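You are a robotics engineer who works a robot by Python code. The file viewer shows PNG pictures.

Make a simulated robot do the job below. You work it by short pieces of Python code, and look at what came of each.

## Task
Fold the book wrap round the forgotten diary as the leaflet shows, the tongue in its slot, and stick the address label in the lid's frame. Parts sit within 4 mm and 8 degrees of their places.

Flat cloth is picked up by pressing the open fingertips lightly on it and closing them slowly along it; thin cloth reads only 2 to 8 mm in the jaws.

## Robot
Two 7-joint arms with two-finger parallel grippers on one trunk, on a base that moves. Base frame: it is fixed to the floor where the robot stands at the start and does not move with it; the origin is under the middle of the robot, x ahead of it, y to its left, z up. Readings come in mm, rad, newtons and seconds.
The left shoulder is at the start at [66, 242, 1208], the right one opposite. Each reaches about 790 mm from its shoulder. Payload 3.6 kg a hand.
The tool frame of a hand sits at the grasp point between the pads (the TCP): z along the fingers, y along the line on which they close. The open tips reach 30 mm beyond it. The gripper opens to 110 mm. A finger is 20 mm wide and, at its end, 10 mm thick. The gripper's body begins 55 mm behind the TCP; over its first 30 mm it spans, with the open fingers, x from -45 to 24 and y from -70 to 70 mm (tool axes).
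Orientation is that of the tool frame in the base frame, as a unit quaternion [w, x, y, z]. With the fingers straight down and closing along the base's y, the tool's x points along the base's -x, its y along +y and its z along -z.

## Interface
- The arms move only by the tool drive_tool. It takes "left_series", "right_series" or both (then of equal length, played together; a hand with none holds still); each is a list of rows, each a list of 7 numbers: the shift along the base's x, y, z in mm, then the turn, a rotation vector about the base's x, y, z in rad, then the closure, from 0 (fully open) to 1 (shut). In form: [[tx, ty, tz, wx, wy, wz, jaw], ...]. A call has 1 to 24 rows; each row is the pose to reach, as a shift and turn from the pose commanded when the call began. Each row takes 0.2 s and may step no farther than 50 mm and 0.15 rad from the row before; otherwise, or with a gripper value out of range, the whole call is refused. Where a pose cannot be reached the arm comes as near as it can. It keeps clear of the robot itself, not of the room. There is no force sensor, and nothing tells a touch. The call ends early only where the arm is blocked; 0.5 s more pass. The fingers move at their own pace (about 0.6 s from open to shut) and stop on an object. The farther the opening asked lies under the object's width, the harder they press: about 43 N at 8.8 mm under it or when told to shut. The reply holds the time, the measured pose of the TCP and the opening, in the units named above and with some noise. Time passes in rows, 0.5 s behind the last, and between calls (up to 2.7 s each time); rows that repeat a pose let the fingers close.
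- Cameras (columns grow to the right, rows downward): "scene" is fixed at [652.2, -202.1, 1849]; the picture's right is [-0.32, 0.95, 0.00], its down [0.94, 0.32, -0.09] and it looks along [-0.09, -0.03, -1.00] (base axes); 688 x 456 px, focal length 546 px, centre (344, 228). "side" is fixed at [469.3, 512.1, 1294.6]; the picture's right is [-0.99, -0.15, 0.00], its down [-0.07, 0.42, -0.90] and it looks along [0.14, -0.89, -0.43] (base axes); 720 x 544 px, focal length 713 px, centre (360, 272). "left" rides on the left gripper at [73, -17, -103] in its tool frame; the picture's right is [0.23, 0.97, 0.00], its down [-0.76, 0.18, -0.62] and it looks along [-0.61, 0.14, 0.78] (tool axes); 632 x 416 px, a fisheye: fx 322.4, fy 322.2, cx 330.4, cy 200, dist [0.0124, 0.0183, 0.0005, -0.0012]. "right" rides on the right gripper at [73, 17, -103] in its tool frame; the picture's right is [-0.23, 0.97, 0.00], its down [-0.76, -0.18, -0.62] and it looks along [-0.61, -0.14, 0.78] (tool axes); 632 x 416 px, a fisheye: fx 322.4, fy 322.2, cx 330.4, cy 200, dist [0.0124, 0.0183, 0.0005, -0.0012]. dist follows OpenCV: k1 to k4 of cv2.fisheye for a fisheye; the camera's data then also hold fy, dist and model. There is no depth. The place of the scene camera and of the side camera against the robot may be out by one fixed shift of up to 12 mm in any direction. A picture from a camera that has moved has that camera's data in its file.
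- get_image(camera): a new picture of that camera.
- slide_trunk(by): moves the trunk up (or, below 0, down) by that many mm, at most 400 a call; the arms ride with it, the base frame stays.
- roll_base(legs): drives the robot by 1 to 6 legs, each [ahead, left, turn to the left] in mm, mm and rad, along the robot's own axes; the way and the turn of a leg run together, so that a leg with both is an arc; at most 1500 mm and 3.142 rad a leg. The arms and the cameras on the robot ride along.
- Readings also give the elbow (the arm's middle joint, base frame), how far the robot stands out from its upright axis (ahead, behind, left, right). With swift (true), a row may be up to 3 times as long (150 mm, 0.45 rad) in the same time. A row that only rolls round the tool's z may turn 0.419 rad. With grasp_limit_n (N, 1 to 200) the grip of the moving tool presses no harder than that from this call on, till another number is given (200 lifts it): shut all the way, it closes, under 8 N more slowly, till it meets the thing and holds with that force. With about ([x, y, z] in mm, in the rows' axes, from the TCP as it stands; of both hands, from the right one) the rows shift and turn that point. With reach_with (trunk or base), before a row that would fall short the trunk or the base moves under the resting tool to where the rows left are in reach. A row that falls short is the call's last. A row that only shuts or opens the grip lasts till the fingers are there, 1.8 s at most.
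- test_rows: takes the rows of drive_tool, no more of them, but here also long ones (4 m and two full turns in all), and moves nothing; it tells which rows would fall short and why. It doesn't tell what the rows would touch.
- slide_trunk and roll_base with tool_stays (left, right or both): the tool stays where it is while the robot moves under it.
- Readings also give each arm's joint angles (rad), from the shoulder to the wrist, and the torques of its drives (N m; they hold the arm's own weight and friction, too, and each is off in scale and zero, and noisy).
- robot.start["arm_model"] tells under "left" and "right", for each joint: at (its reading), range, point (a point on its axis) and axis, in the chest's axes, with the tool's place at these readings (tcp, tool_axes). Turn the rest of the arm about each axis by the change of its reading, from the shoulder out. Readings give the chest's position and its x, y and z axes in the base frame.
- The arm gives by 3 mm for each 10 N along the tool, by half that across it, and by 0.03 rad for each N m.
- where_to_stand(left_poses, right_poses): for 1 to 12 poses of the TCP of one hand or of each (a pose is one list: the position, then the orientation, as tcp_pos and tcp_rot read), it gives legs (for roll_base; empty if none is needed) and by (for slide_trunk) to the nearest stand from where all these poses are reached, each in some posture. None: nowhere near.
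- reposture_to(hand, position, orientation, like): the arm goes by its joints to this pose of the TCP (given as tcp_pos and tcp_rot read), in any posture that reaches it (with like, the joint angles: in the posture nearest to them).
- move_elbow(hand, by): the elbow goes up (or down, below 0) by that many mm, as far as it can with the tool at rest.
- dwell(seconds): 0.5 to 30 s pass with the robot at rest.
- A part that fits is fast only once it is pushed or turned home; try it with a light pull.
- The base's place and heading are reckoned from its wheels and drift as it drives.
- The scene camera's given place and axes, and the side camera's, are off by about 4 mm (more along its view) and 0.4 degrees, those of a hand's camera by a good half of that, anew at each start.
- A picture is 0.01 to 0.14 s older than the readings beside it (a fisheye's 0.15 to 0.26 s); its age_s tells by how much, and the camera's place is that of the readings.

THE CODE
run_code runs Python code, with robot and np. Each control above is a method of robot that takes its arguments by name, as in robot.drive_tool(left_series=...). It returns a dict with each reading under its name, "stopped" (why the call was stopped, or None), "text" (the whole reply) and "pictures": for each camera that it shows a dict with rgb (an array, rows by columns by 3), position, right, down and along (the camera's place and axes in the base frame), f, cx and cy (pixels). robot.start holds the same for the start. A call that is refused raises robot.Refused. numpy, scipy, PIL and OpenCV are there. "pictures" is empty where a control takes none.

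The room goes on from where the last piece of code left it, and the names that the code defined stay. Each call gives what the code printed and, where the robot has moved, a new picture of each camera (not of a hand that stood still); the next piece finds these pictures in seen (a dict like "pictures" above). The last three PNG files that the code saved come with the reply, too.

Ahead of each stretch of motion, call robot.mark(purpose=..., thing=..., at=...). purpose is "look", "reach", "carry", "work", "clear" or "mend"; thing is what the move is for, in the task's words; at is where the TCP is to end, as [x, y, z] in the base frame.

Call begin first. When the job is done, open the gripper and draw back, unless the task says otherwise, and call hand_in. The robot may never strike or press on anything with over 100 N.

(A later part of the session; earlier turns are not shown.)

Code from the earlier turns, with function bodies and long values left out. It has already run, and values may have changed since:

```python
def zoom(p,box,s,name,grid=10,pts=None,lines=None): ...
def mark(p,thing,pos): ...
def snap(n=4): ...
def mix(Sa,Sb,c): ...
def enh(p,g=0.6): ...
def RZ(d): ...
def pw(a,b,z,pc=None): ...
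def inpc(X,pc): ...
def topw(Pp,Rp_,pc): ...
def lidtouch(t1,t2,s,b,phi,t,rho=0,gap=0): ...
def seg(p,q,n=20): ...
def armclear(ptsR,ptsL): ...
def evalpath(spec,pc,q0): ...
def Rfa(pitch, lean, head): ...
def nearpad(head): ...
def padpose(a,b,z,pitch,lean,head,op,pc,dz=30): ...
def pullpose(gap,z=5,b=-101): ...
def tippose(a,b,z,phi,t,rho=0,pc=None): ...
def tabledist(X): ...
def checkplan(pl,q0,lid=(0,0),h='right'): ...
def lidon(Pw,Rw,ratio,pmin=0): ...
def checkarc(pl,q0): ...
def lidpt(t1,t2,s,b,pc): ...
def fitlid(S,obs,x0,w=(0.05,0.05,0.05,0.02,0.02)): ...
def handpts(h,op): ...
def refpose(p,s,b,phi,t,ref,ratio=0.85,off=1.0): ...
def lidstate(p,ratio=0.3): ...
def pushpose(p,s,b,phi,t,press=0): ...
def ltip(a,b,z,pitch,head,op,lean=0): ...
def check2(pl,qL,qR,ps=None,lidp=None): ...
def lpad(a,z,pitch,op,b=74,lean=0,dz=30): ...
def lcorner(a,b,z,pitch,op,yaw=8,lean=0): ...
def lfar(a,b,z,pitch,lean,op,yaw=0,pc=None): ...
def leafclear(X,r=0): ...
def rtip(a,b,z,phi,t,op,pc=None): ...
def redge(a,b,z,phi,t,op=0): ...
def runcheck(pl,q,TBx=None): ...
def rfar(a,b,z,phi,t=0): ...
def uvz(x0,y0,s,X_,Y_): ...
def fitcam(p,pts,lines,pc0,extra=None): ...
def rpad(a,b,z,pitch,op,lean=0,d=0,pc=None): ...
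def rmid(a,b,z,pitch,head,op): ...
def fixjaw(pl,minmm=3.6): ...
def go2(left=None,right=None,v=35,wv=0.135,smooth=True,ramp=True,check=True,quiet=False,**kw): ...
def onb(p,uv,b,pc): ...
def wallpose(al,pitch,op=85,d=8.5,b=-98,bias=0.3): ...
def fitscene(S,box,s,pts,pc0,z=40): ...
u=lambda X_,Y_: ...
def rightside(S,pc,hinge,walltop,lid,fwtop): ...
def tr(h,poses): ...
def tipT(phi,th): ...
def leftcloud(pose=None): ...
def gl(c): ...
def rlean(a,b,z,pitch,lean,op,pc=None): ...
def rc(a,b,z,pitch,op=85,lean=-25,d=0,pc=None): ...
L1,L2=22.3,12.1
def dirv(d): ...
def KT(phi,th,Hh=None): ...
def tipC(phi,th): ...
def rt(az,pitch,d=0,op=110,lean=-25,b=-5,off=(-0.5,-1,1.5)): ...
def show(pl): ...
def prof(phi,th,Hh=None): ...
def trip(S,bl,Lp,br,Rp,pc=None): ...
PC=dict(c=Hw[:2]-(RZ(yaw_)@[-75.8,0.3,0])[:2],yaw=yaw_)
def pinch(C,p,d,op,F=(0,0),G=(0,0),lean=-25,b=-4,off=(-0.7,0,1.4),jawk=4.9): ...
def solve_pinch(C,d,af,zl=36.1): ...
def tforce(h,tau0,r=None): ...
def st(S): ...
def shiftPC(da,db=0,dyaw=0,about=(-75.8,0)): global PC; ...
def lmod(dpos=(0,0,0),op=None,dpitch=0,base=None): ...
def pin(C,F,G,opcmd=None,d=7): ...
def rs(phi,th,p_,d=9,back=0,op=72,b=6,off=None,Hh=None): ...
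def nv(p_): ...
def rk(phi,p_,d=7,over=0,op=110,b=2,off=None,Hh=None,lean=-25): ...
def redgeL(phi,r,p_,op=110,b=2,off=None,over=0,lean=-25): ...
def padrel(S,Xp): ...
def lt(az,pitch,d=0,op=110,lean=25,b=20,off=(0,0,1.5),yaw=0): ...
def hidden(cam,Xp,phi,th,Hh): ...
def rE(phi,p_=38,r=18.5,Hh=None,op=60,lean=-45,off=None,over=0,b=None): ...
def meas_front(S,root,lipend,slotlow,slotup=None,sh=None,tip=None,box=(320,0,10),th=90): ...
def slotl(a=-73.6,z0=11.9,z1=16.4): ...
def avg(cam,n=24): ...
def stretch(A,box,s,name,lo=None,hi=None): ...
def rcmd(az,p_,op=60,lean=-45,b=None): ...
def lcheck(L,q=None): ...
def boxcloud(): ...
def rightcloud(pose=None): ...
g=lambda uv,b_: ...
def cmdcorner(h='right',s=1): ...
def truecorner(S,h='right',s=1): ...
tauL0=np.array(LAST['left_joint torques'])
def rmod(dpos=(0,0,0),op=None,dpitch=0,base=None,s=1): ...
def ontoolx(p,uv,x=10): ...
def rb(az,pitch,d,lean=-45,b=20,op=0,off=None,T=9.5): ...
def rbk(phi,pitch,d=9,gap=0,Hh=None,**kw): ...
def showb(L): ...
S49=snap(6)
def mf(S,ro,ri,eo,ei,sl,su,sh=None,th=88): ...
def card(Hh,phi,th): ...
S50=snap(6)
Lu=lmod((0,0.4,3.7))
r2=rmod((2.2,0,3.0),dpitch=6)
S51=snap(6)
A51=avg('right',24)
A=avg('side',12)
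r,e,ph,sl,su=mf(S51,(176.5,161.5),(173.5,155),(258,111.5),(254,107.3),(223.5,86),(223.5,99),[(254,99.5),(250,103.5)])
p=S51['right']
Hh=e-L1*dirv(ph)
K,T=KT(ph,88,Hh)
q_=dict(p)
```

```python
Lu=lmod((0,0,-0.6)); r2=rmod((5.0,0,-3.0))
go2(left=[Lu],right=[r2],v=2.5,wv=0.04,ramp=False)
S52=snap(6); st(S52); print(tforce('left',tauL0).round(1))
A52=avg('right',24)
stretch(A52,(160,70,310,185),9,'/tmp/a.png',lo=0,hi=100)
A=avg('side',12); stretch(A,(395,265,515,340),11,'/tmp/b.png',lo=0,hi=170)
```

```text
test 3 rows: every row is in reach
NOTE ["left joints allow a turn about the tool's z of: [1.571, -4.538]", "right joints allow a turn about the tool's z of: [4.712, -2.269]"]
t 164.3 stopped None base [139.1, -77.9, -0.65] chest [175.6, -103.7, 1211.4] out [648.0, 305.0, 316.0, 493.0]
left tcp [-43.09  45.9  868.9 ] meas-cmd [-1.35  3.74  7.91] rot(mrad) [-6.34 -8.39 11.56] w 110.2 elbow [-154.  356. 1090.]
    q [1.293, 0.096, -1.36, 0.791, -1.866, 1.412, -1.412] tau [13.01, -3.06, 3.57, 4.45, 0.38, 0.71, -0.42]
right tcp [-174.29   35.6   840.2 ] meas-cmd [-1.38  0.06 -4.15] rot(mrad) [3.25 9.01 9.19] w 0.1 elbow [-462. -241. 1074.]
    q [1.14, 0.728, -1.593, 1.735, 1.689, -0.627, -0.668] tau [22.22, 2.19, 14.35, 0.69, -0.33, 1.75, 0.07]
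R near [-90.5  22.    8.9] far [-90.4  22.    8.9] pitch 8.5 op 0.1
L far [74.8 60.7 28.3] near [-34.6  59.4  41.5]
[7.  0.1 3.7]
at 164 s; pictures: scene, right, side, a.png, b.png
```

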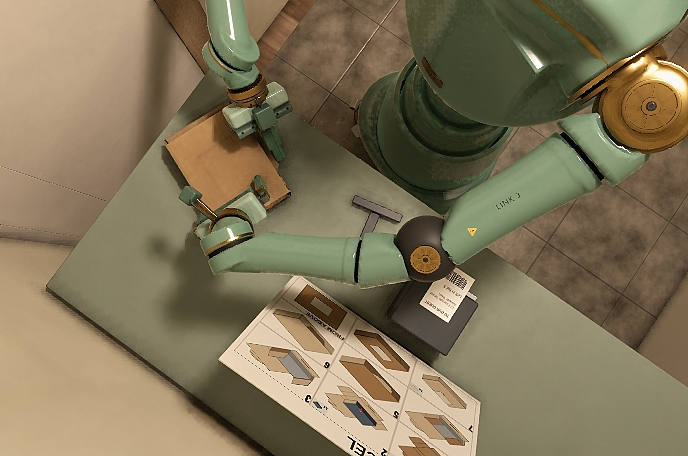

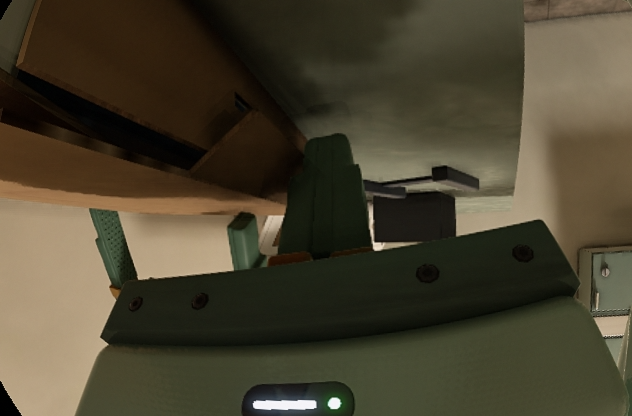

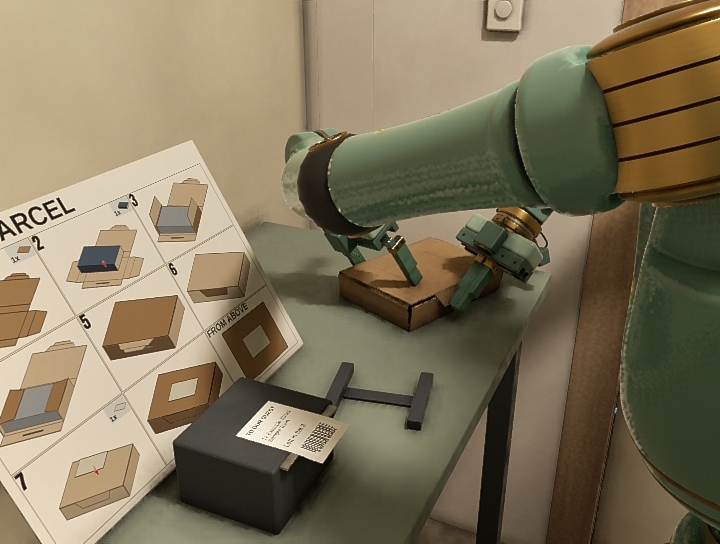

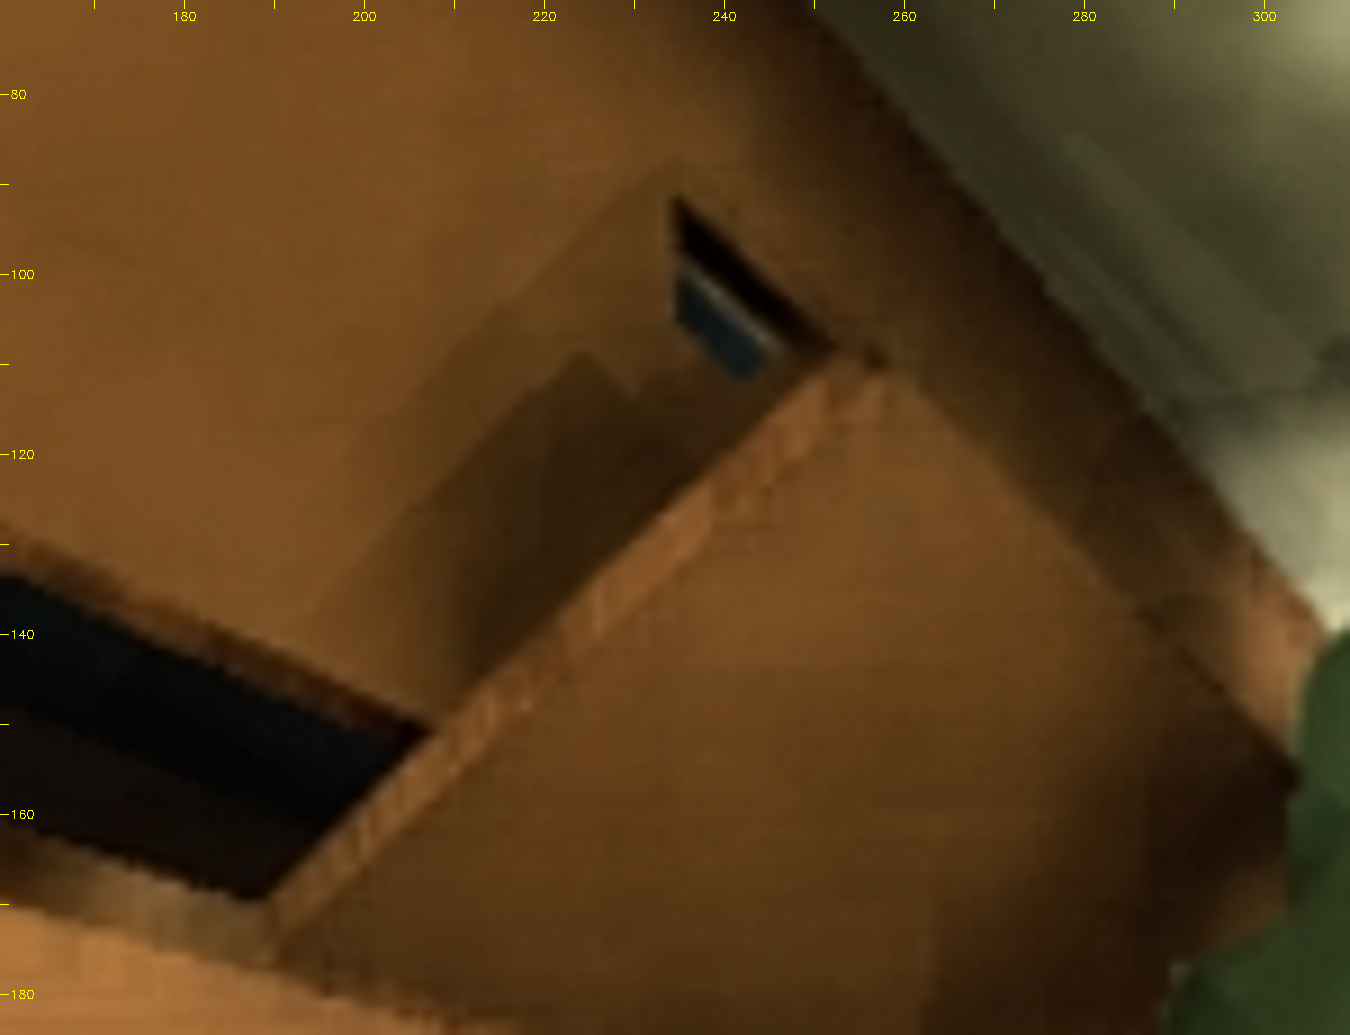

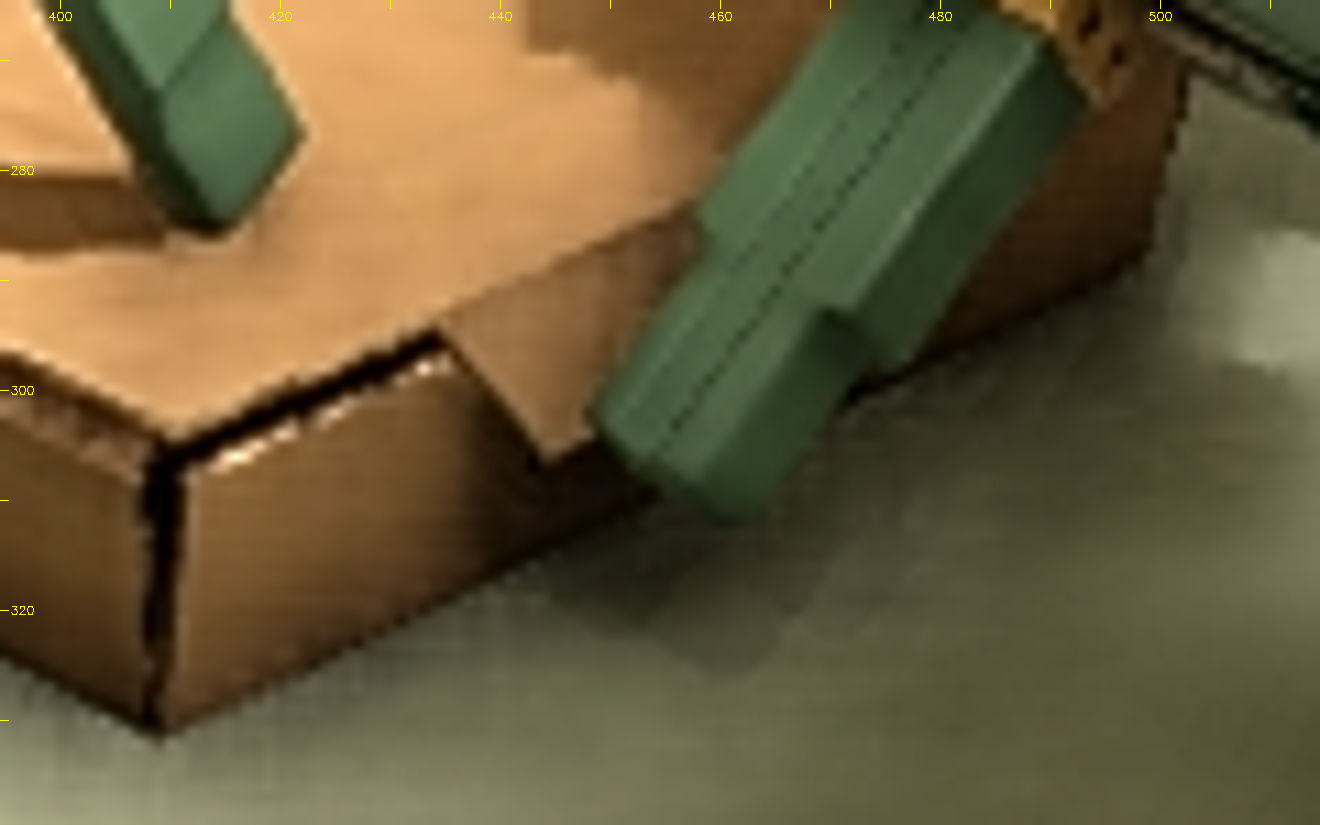

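```python
r,e,ph,sl,su=mf(S52,(190.5,175.5),(188,169.5),(257.7,112.3),(253.5,108.7),(234.3,90.8),(234.7,104.3))
p=S52['right']
print('wall top outer at lip',onb(p,(208.5,150.5),-51.5,PC).round(1))
Hh=e-L1*dirv(ph); K,T=KT(ph,88,Hh); print('H',Hh.round(1),'H-slotlow',(Hh-sl).round(1),'tip',T.round(1))
A52=avg('right',48)
q_=dict(p); q_['rgb']=(np.clip((A52-5)/60,0,1)*255).astype('uint8')
zoom(q_,(220,85,280,130),22,'/tmp/a.png',lines=card(Hh,ph,88))
zoom(q_,(220,85,280,130),22,'/tmp/b.png')
```

```text
root [-72.3  39.9] [-71.5  38.5] end [-83.1  21.3] [-81.9  20.2] len 21.3 phi 60.1 slot low [-71.4   9.5] up [-71.9  14.2]
root-slotlow [-0.5 29.7] end-slotlow [-11.1  11.2]
wall top outer at lip [-74.7 -51.5  33.5]
H [-71.4  40.1] H-slotlow [-0.  30.6] tip [-72.2  14.4]
at 164 s; pictures: a.png, b.png
```

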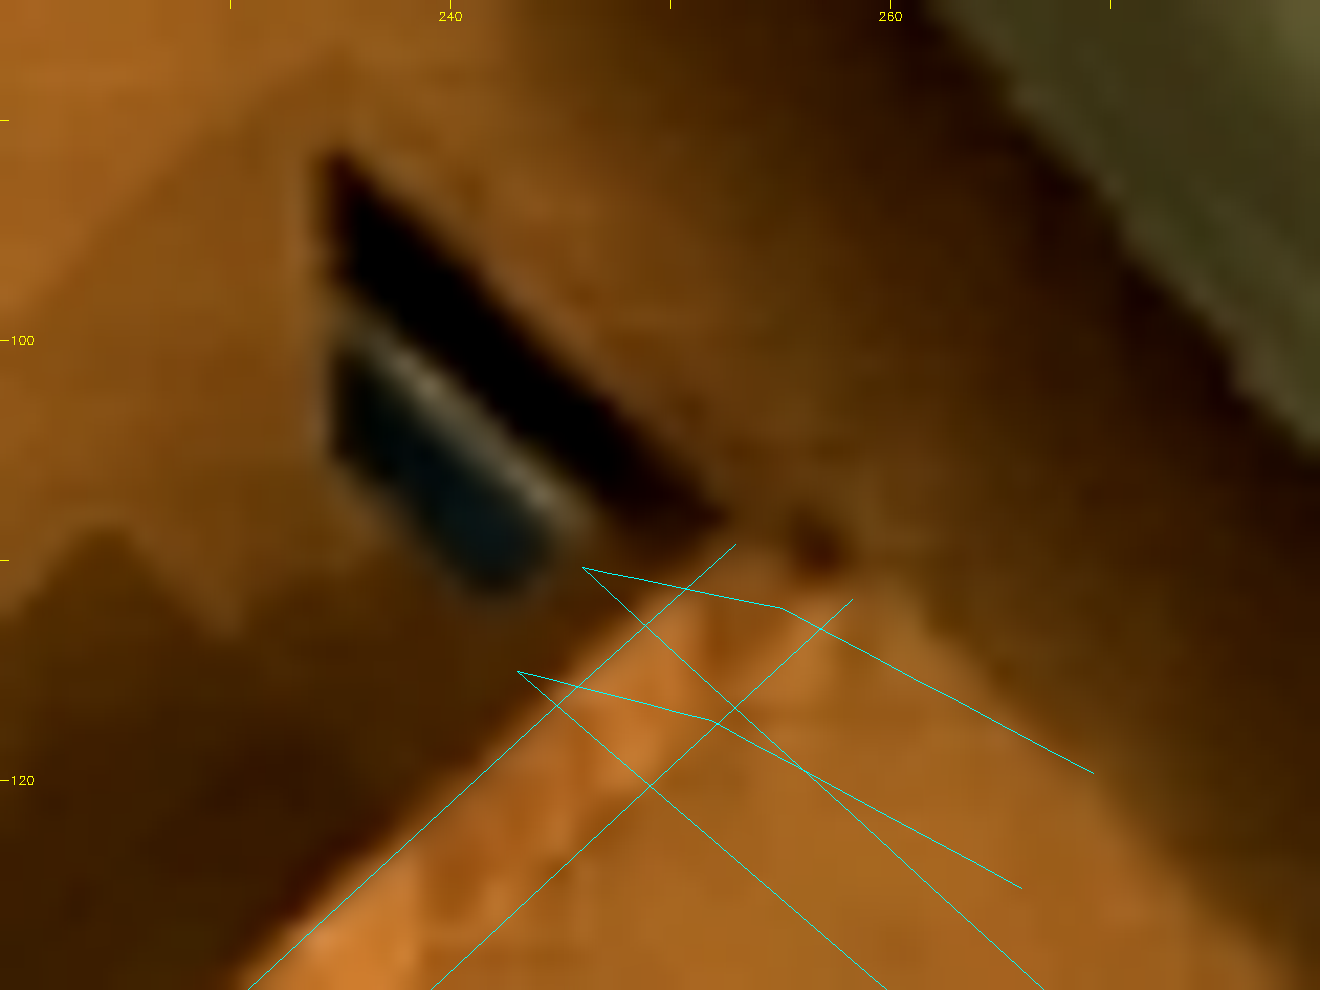

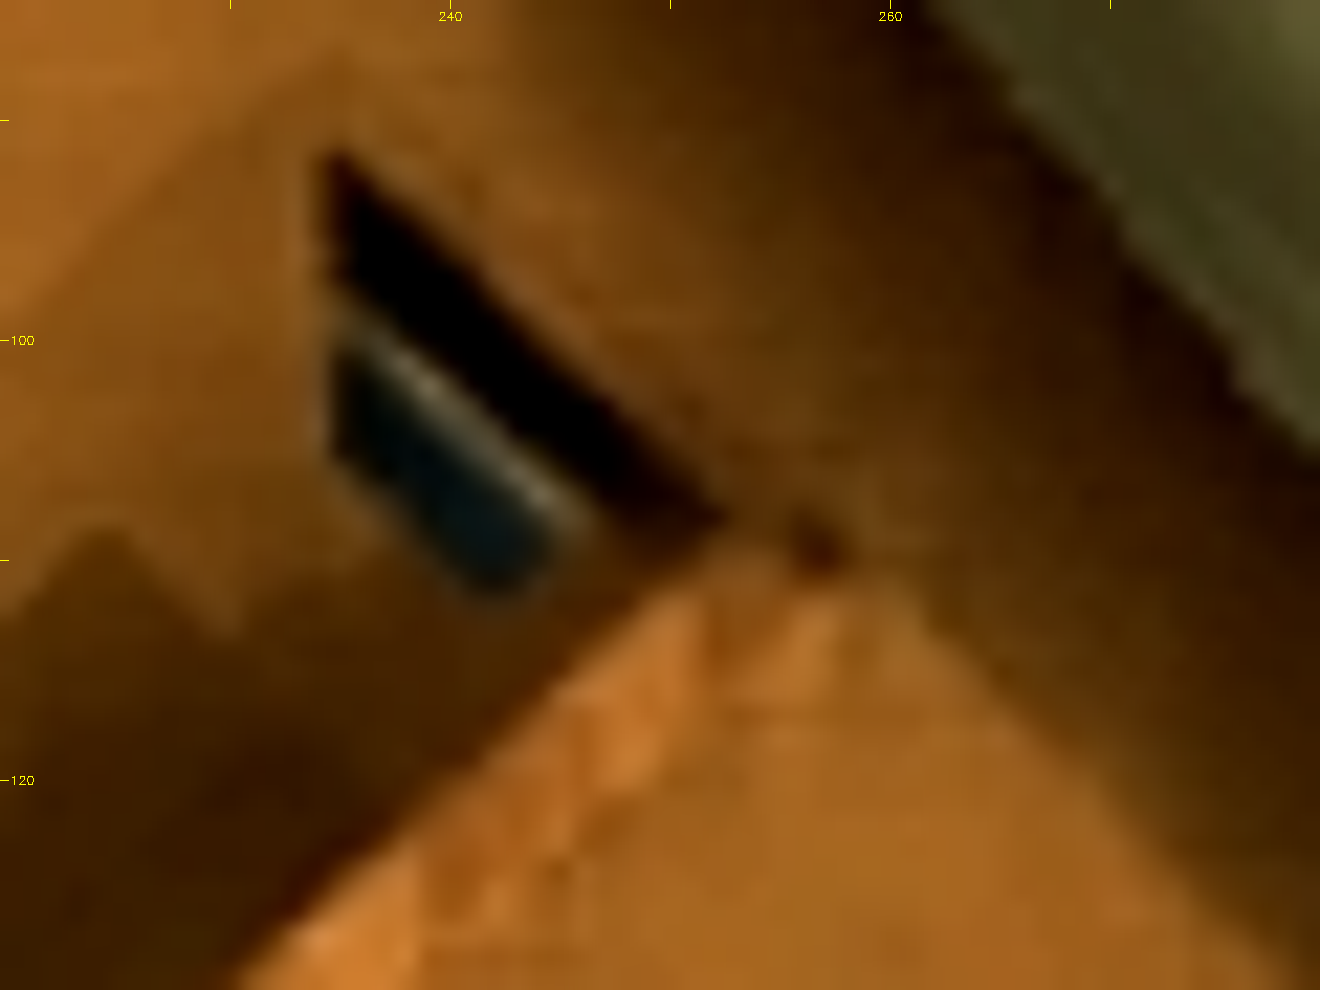

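```python
La=lmod((0,-0.1,-2.3)); Lb=lmod((0,-0.2,-3.2)); r1=rmod((0.2,0,-1.8)); r2=rmod((4.8,0,-3.2),dpitch=3)
mark('work','tongue into its slot',r2[0])
go2(left=[La,Lb],right=[r1,r2],v=[1.3,2.2],wv=0.04,ramp=False)
S53=snap(6); st(S53); print(tforce('left',tauL0).round(1))
A53=avg('right',32)
stretch(A53,(170,70,320,195),9,'/tmp/a.png',lo=0,hi=90)
A=avg('side',12); stretch(A,(395,265,515,340),11,'/tmp/b.png',lo=0,hi=170)
```

```text
test 4 rows: every row is in reach
NOTE ["left joints allow a turn about the tool's z of: [1.571, -4.538]", "right joints allow a turn about the tool's z of: [3.665, -2.269]"]
t 165.4 stopped None base [139.0, -77.9, -0.65] chest [175.4, -103.3, 1211.5] out [648.0, 305.0, 315.0, 493.0]
left tcp [-42.74  45.79 867.4 ] meas-cmd [-0.93  3.81  9.61] rot(mrad) [ -3.45 -11.67  10.91] w 110.2 elbow [-153.  358. 1092.]
    q [1.292, 0.091, -1.361, 0.784, -1.866, 1.408, -1.415] tau [11.66, -3.86, 3.08, 4.42, 0.38, 0.39, -0.39]
right tcp [-172.11   33.54  836.2 ] meas-cmd [-2.3  -0.74 -4.68] rot(mrad) [3.37 9.05 3.98] w 0.1 elbow [-465. -242. 1072.]
    q [1.122, 0.73, -1.592, 1.738, 1.599, -0.581, -0.654] tau [22.62, 2.11, 14.53, 1.12, -0.43, 1.8, 0.06]
R near [-85.4  21.4   5.5] far [-85.3  21.4   5.6] pitch 11.4 op 0.1
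L far [75.  60.7 26.9] near [-34.4  59.4  39.8]
[5.7 2.4 7.2]
at 165 s; pictures: scene, right, side, a.png, b.png
```

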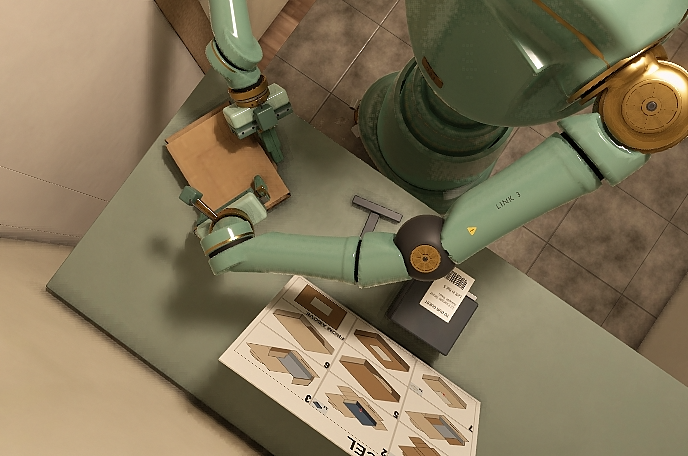

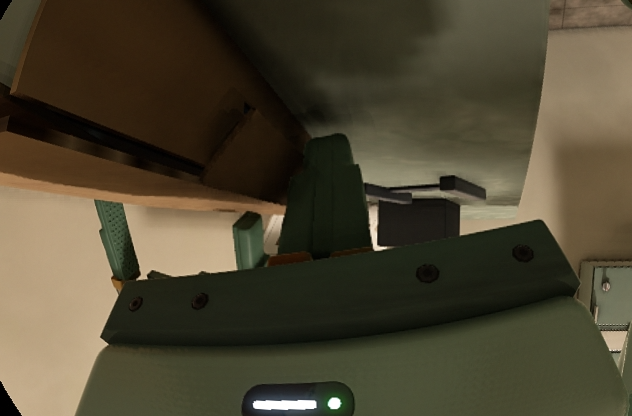

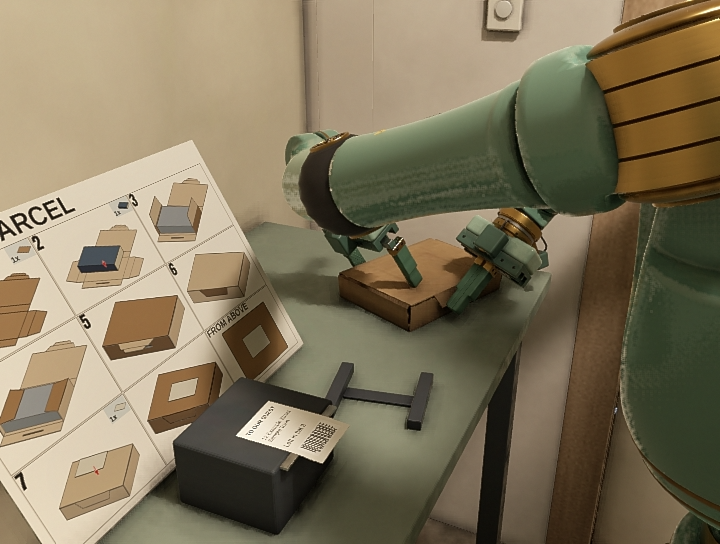

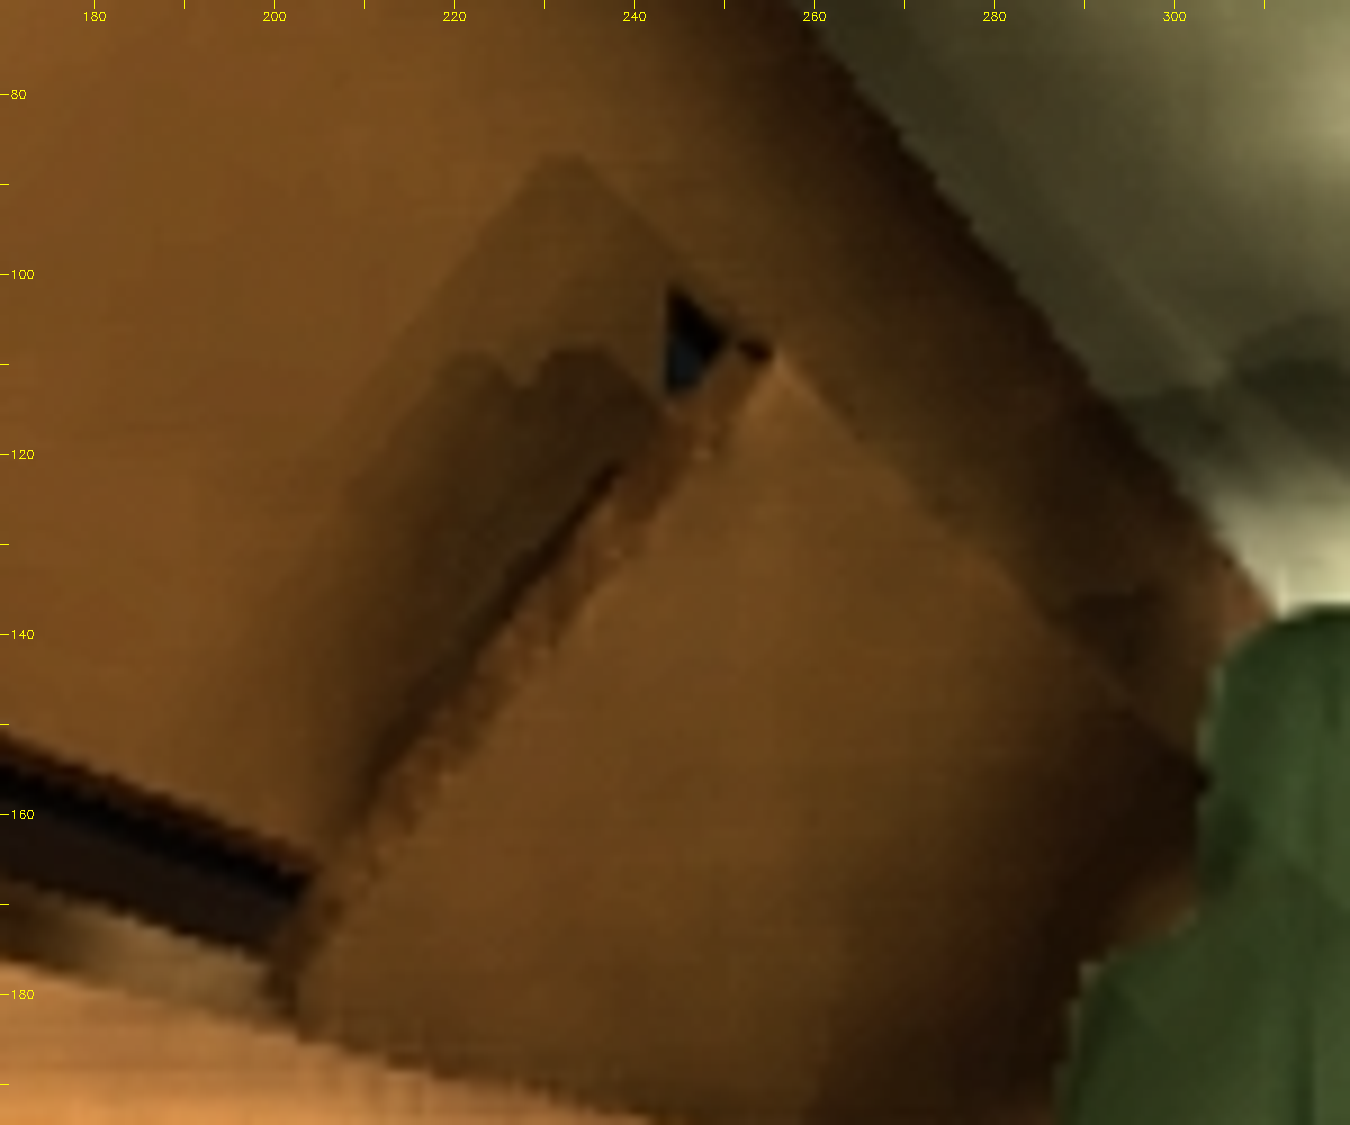

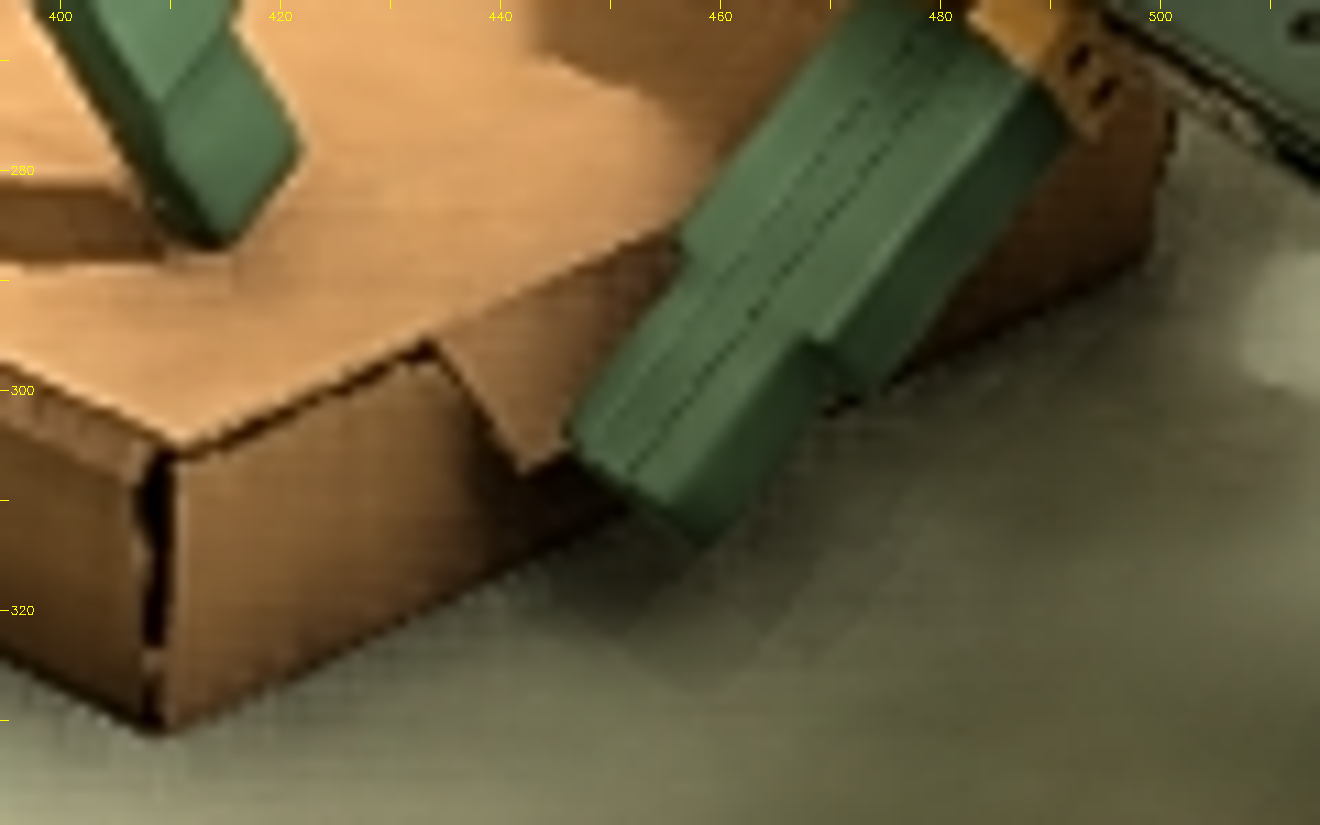

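```python
r,e,ph,sl,su=mf(S53,(202,182),(198,177),(255.5,110),(250.5,106.8),(243.8,100.5),(243.5,114))
p=S53['right']
print('wall top outer at lip',onb(p,(204.5,164.5),-53.5,PC).round(1))
Hh=e-L1*dirv(ph); K,T=KT(ph,86,Hh); print('H',Hh.round(1),'H-slotlow',(Hh-sl).round(1),'tip',T.round(1))
A53=avg('right',48)
q_=dict(p); q_['rgb']=(np.clip((A53-5)/60,0,1)*255).astype('uint8')
zoom(q_,(220,85,290,140),18,'/tmp/a.png',lines=card(Hh,ph,86))
zoom(q_,(220,85,290,140),18,'/tmp/b.png',lines=card(Hh,ph,50))
```

```text
root [-72.1  38.7] [-70.9  37.6] end [-78.1  17.3] [-76.5  16.3] len 22.2 phi 74.8 slot low [-70.   10.4] up [-70.4  14.8]
root-slotlow [-1.5 27.8] end-slotlow [-7.3  6.4]
wall top outer at lip [-71.4 -53.5  34.5]
H [-71.4  38.3] H-slotlow [-1.4 28. ] tip [-65.8  12.8]
at 165 s; pictures: a.png, b.png
```

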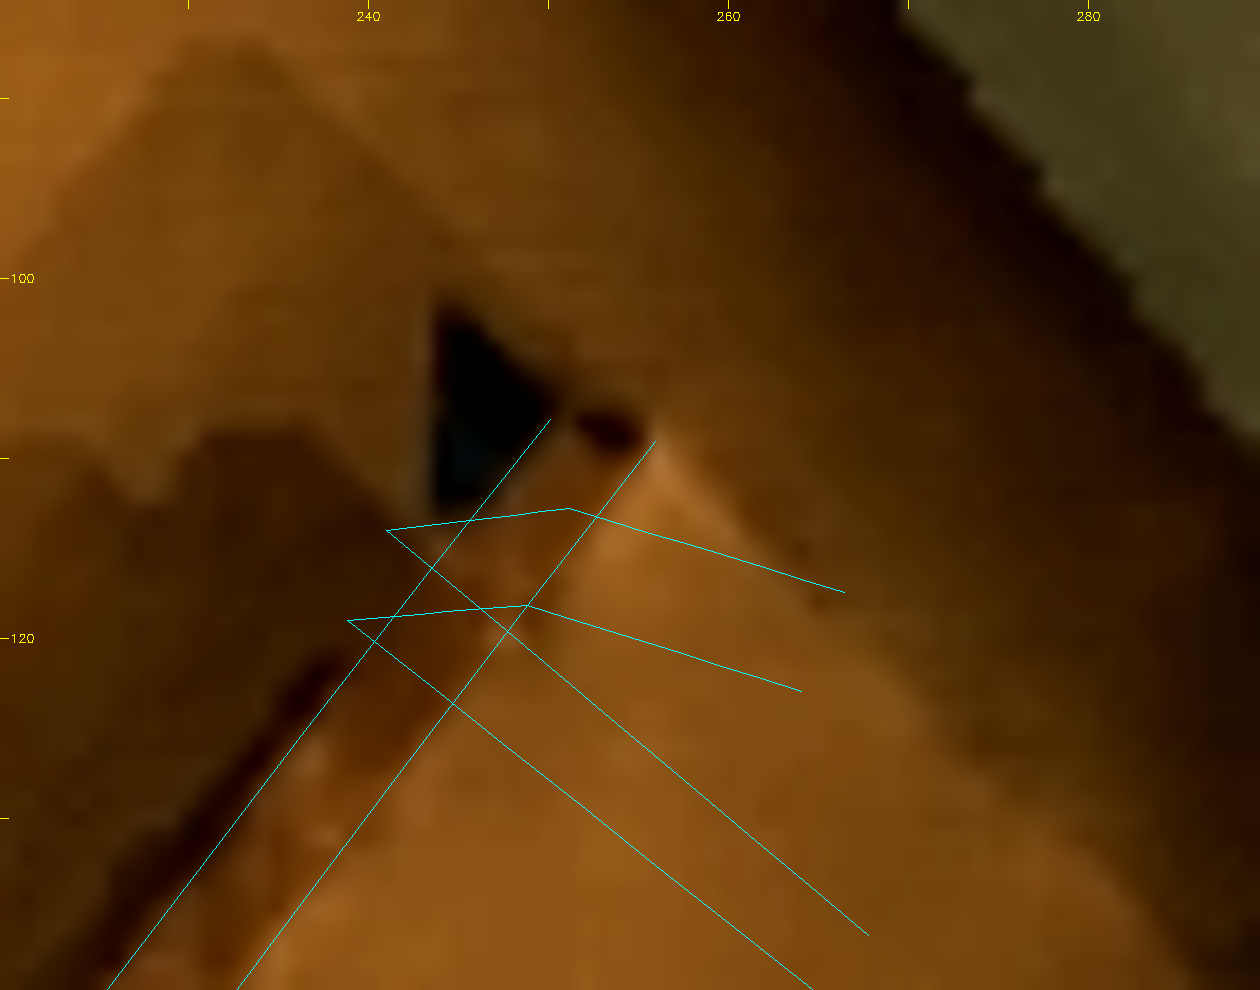

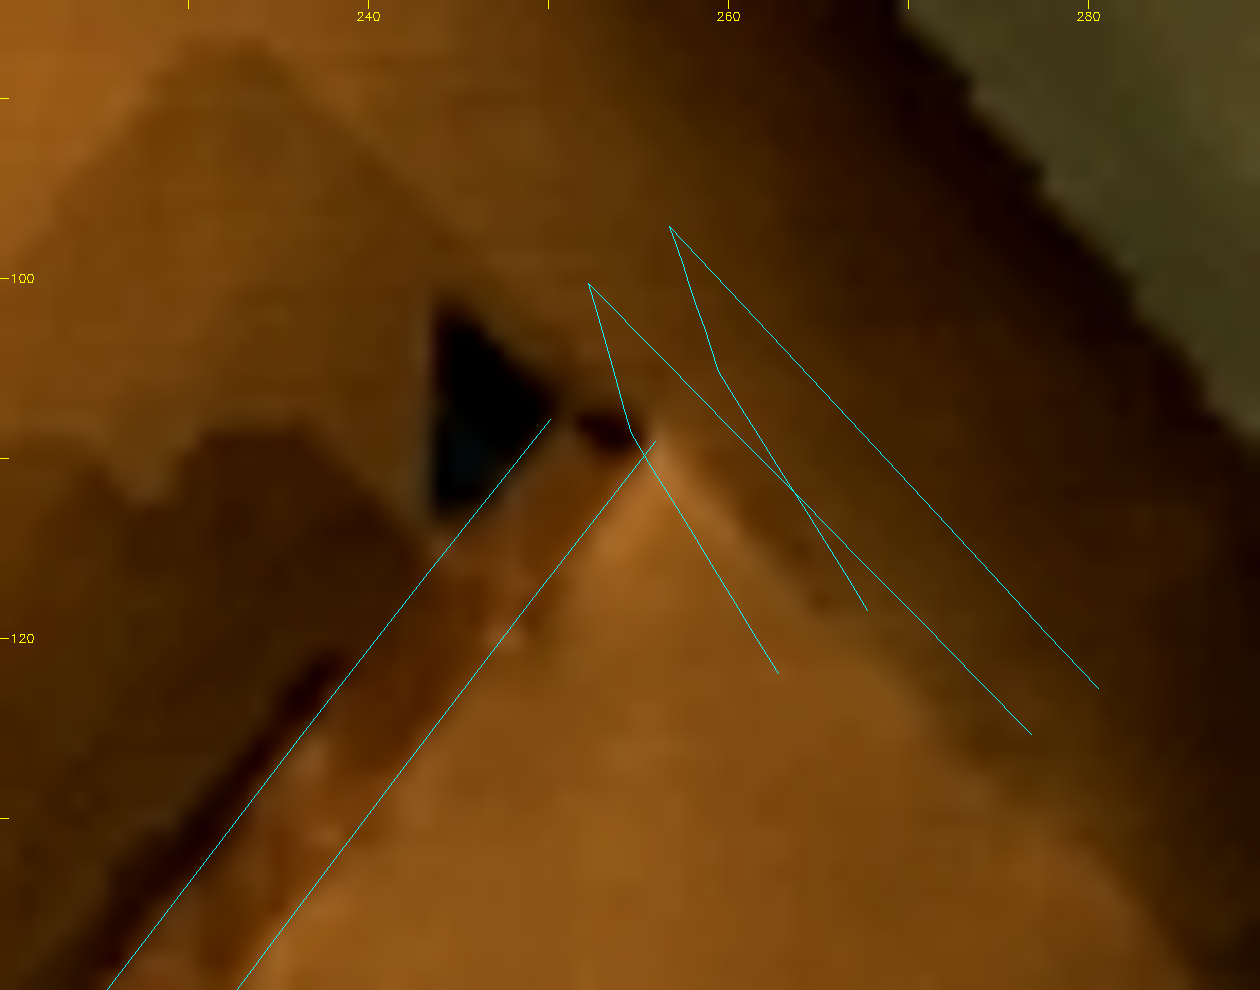

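```python
La=lmod((0,-0.4,-3.5)); Lb=lmod((0,-0.7,-6.0)); r1=rmod((3.6,0,0),dpitch=2); r2=rmod((7.8,0,0.3),dpitch=4)
mark('work','tongue into its slot',r2[0])
go2(left=[La,Lb],right=[r1,r2],v=[2.2,2.2],wv=0.04,ramp=False)
S54=snap(6); st(S54); print(tforce('left',tauL0).round(1))
A54=avg('right',32)
stretch(A54,(170,70,320,205),8,'/tmp/a.png',lo=0,hi=90)
A=avg('side',12); stretch(A,(395,265,515,340),11,'/tmp/b.png',lo=0,hi=170)
```

```text
test 4 rows: every row is in reach
NOTE ["left joints allow a turn about the tool's z of: [1.571, -4.538]", "right joints allow a turn about the tool's z of: [3.665, -5.585]"]
t 166.5 stopped None base [139.0, -77.9, -0.65] chest [174.5, -103.2, 1210.5] out [648.0, 305.0, 313.0, 493.0]
left tcp [-40.63  44.64 864.9 ] meas-cmd [ 1.45  3.32 13.11] rot(mrad) [-11.55 -16.75   6.85] w 110.2 elbow [-155.  356. 1091.]
    q [1.288, 0.084, -1.36, 0.764, -1.861, 1.403, -1.435] tau [7.21, -3.97, -0.21, 2.1, -0.31, 0.6, -0.34]
right tcp [-167.87   34.38  835.7 ] meas-cmd [-3.51  2.34 -5.  ] rot(mrad) [ 1.59 11.55  5.5 ] w 0.1 elbow [-468. -239. 1066.]
    q [1.108, 0.731, -1.587, 1.747, 1.496, -0.546, -0.635] tau [24.79, 2.56, 16.8, 1.0, -0.86, 2.03, -0.13]
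R near [-80.5  23.1   5.5] far [-80.4  23.1   5.5] pitch 15.3 op 0.1
L far [76.7 60.3 25.1] near [-32.8  59.6  37.3]
[ 3.7  4.2 18.2]
at 166 s; pictures: scene, right, side, a.png, b.png
```

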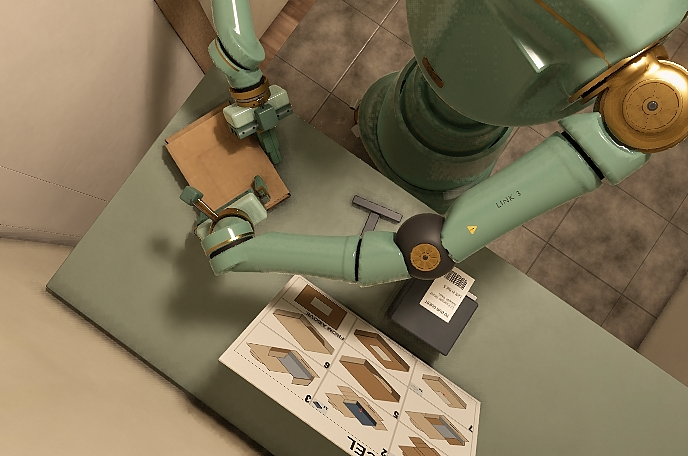

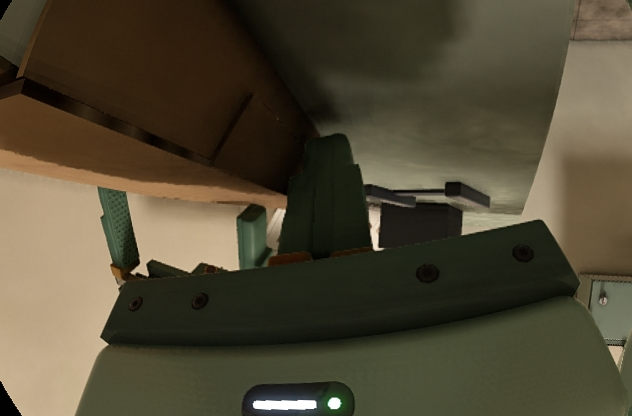

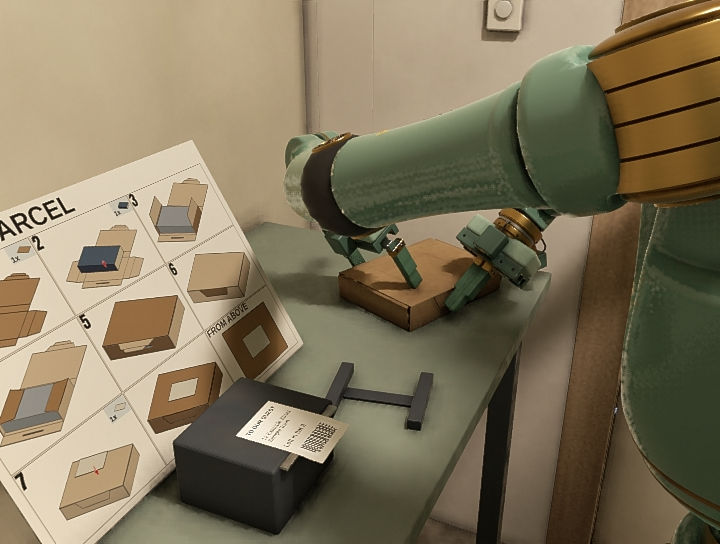

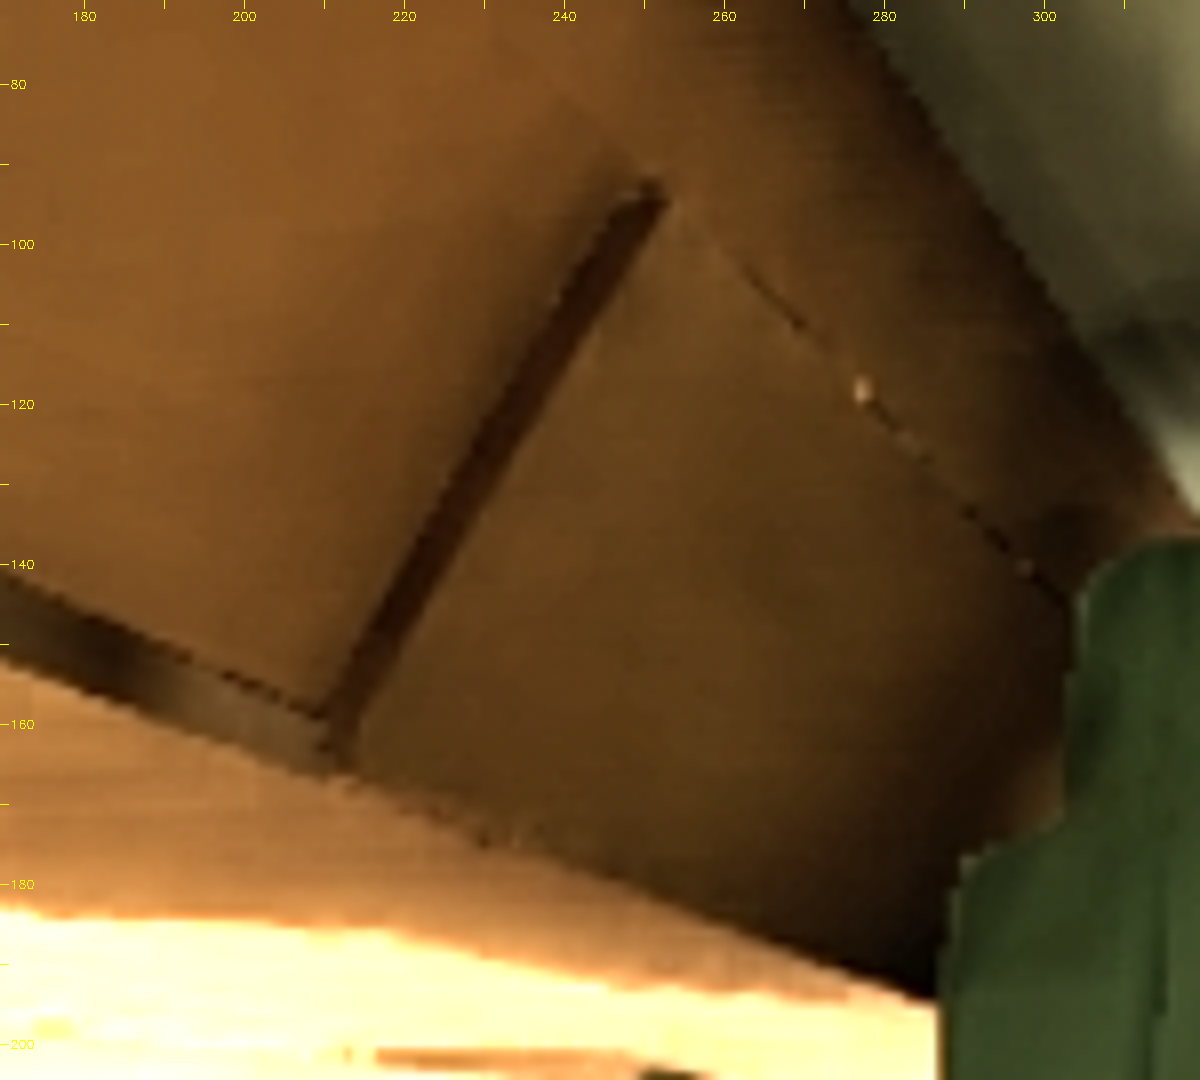

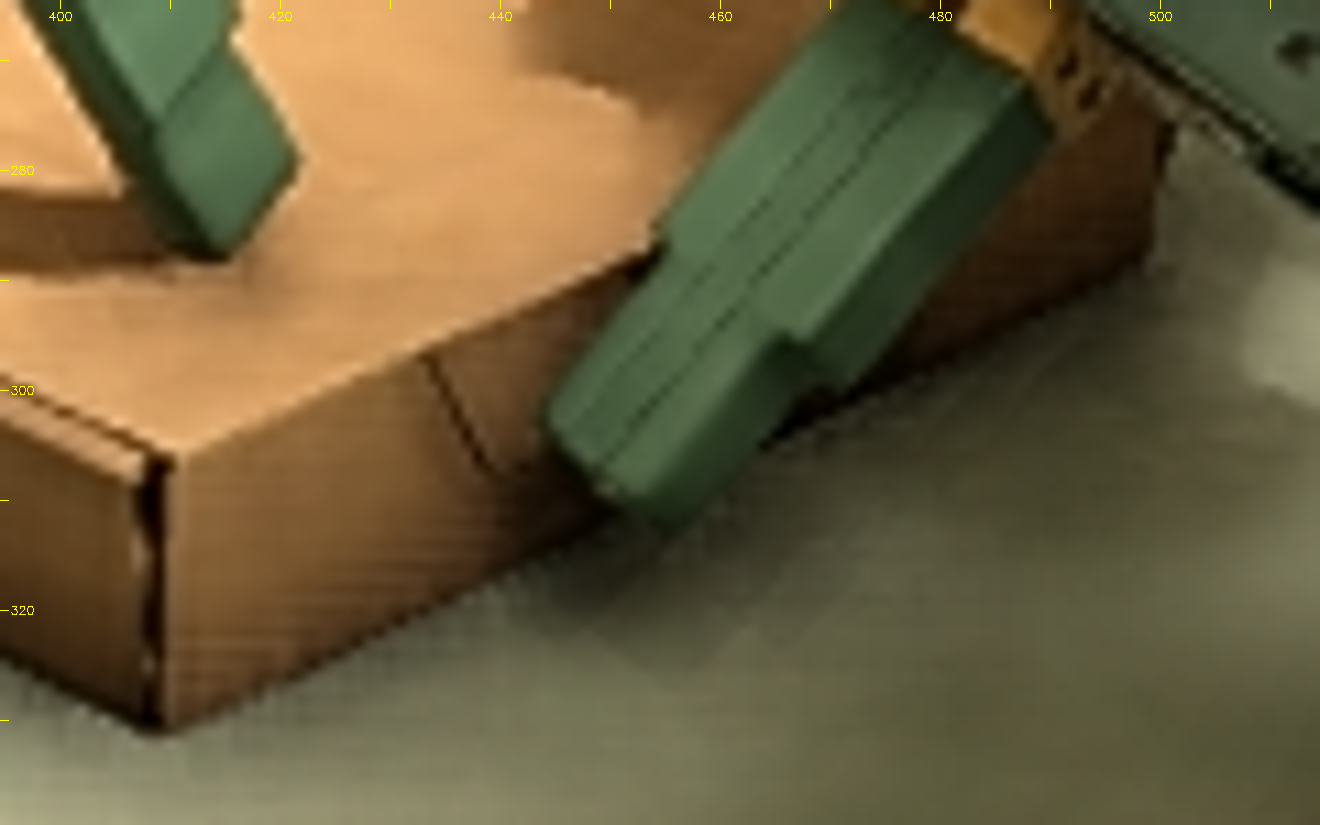

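```python
p=S54['right']; g=lambda uv,b_:onb(p,uv,b_,PC)[[0,2]].round(1)
print('root o',g((213,165.5),-55),'end o',g((253.5,94.5),-42),'end i',g((248,92),-42),'root i',g((209.5,159),-55))
r2=rmod((-7.5,0,0.5))
mark('clear','lip with the tongue',r2[0])
go2(right=[r2],v=3,wv=0.04,ramp=False)
S55=snap(6); st(S55); print(tforce('left',tauL0).round(1))
A55=avg('right',32)
stretch(A55,(170,70,320,205),8,'/tmp/a.png',lo=0,hi=90)
A=avg('side',12); stretch(A,(395,265,515,340),11,'/tmp/b.png',lo=0,hi=170)
```

```text
root o [-72.5  36.2] end o [-73.1  14.1] end i [-71.4  13.4] root i [-71.3  34.8]
test 3 rows: every row is in reach
NOTE ["right joints allow a turn about the tool's z of: [3.665, -5.411]"]
t 167.9 stopped None base [139.1, -78.0, -0.65] chest [176.9, -103.9, 1210.0] out [648.0, 305.0, 312.0, 497.0]
left tcp [-40.99  45.16 863.4 ] meas-cmd [ 1.09  3.83 11.61] rot(mrad) [ -8.65 -11.39   5.18] w 110.2 elbow [-156.  355. 1089.]
    q [1.29, 0.082, -1.36, 0.761, -1.859, 1.408, -1.44] tau [7.89, -3.72, 0.24, 2.1, -0.37, 0.34, -0.3]
right tcp [-173.61   34.03  839.4 ] meas-cmd [-2.31 -0.86 -1.8 ] rot(mrad) [1.95 5.63 4.61] w 0.1 elbow [-469. -245. 1071.]
    q [1.101, 0.747, -1.581, 1.78, 1.447, -0.543, -0.593] tau [16.37, 1.97, 9.13, 2.29, 0.11, 0.56, 0.01]
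R near [-85.4  20.9   9. ] far [-85.3  20.9   9. ] pitch 15.7 op 0.1
L far [76.4 60.3 23.7] near [-33.1  59.9  36.5]
[ 2.6  4.2 17.5]
at 168 s; pictures: scene, right, side, a.png, b.png
```

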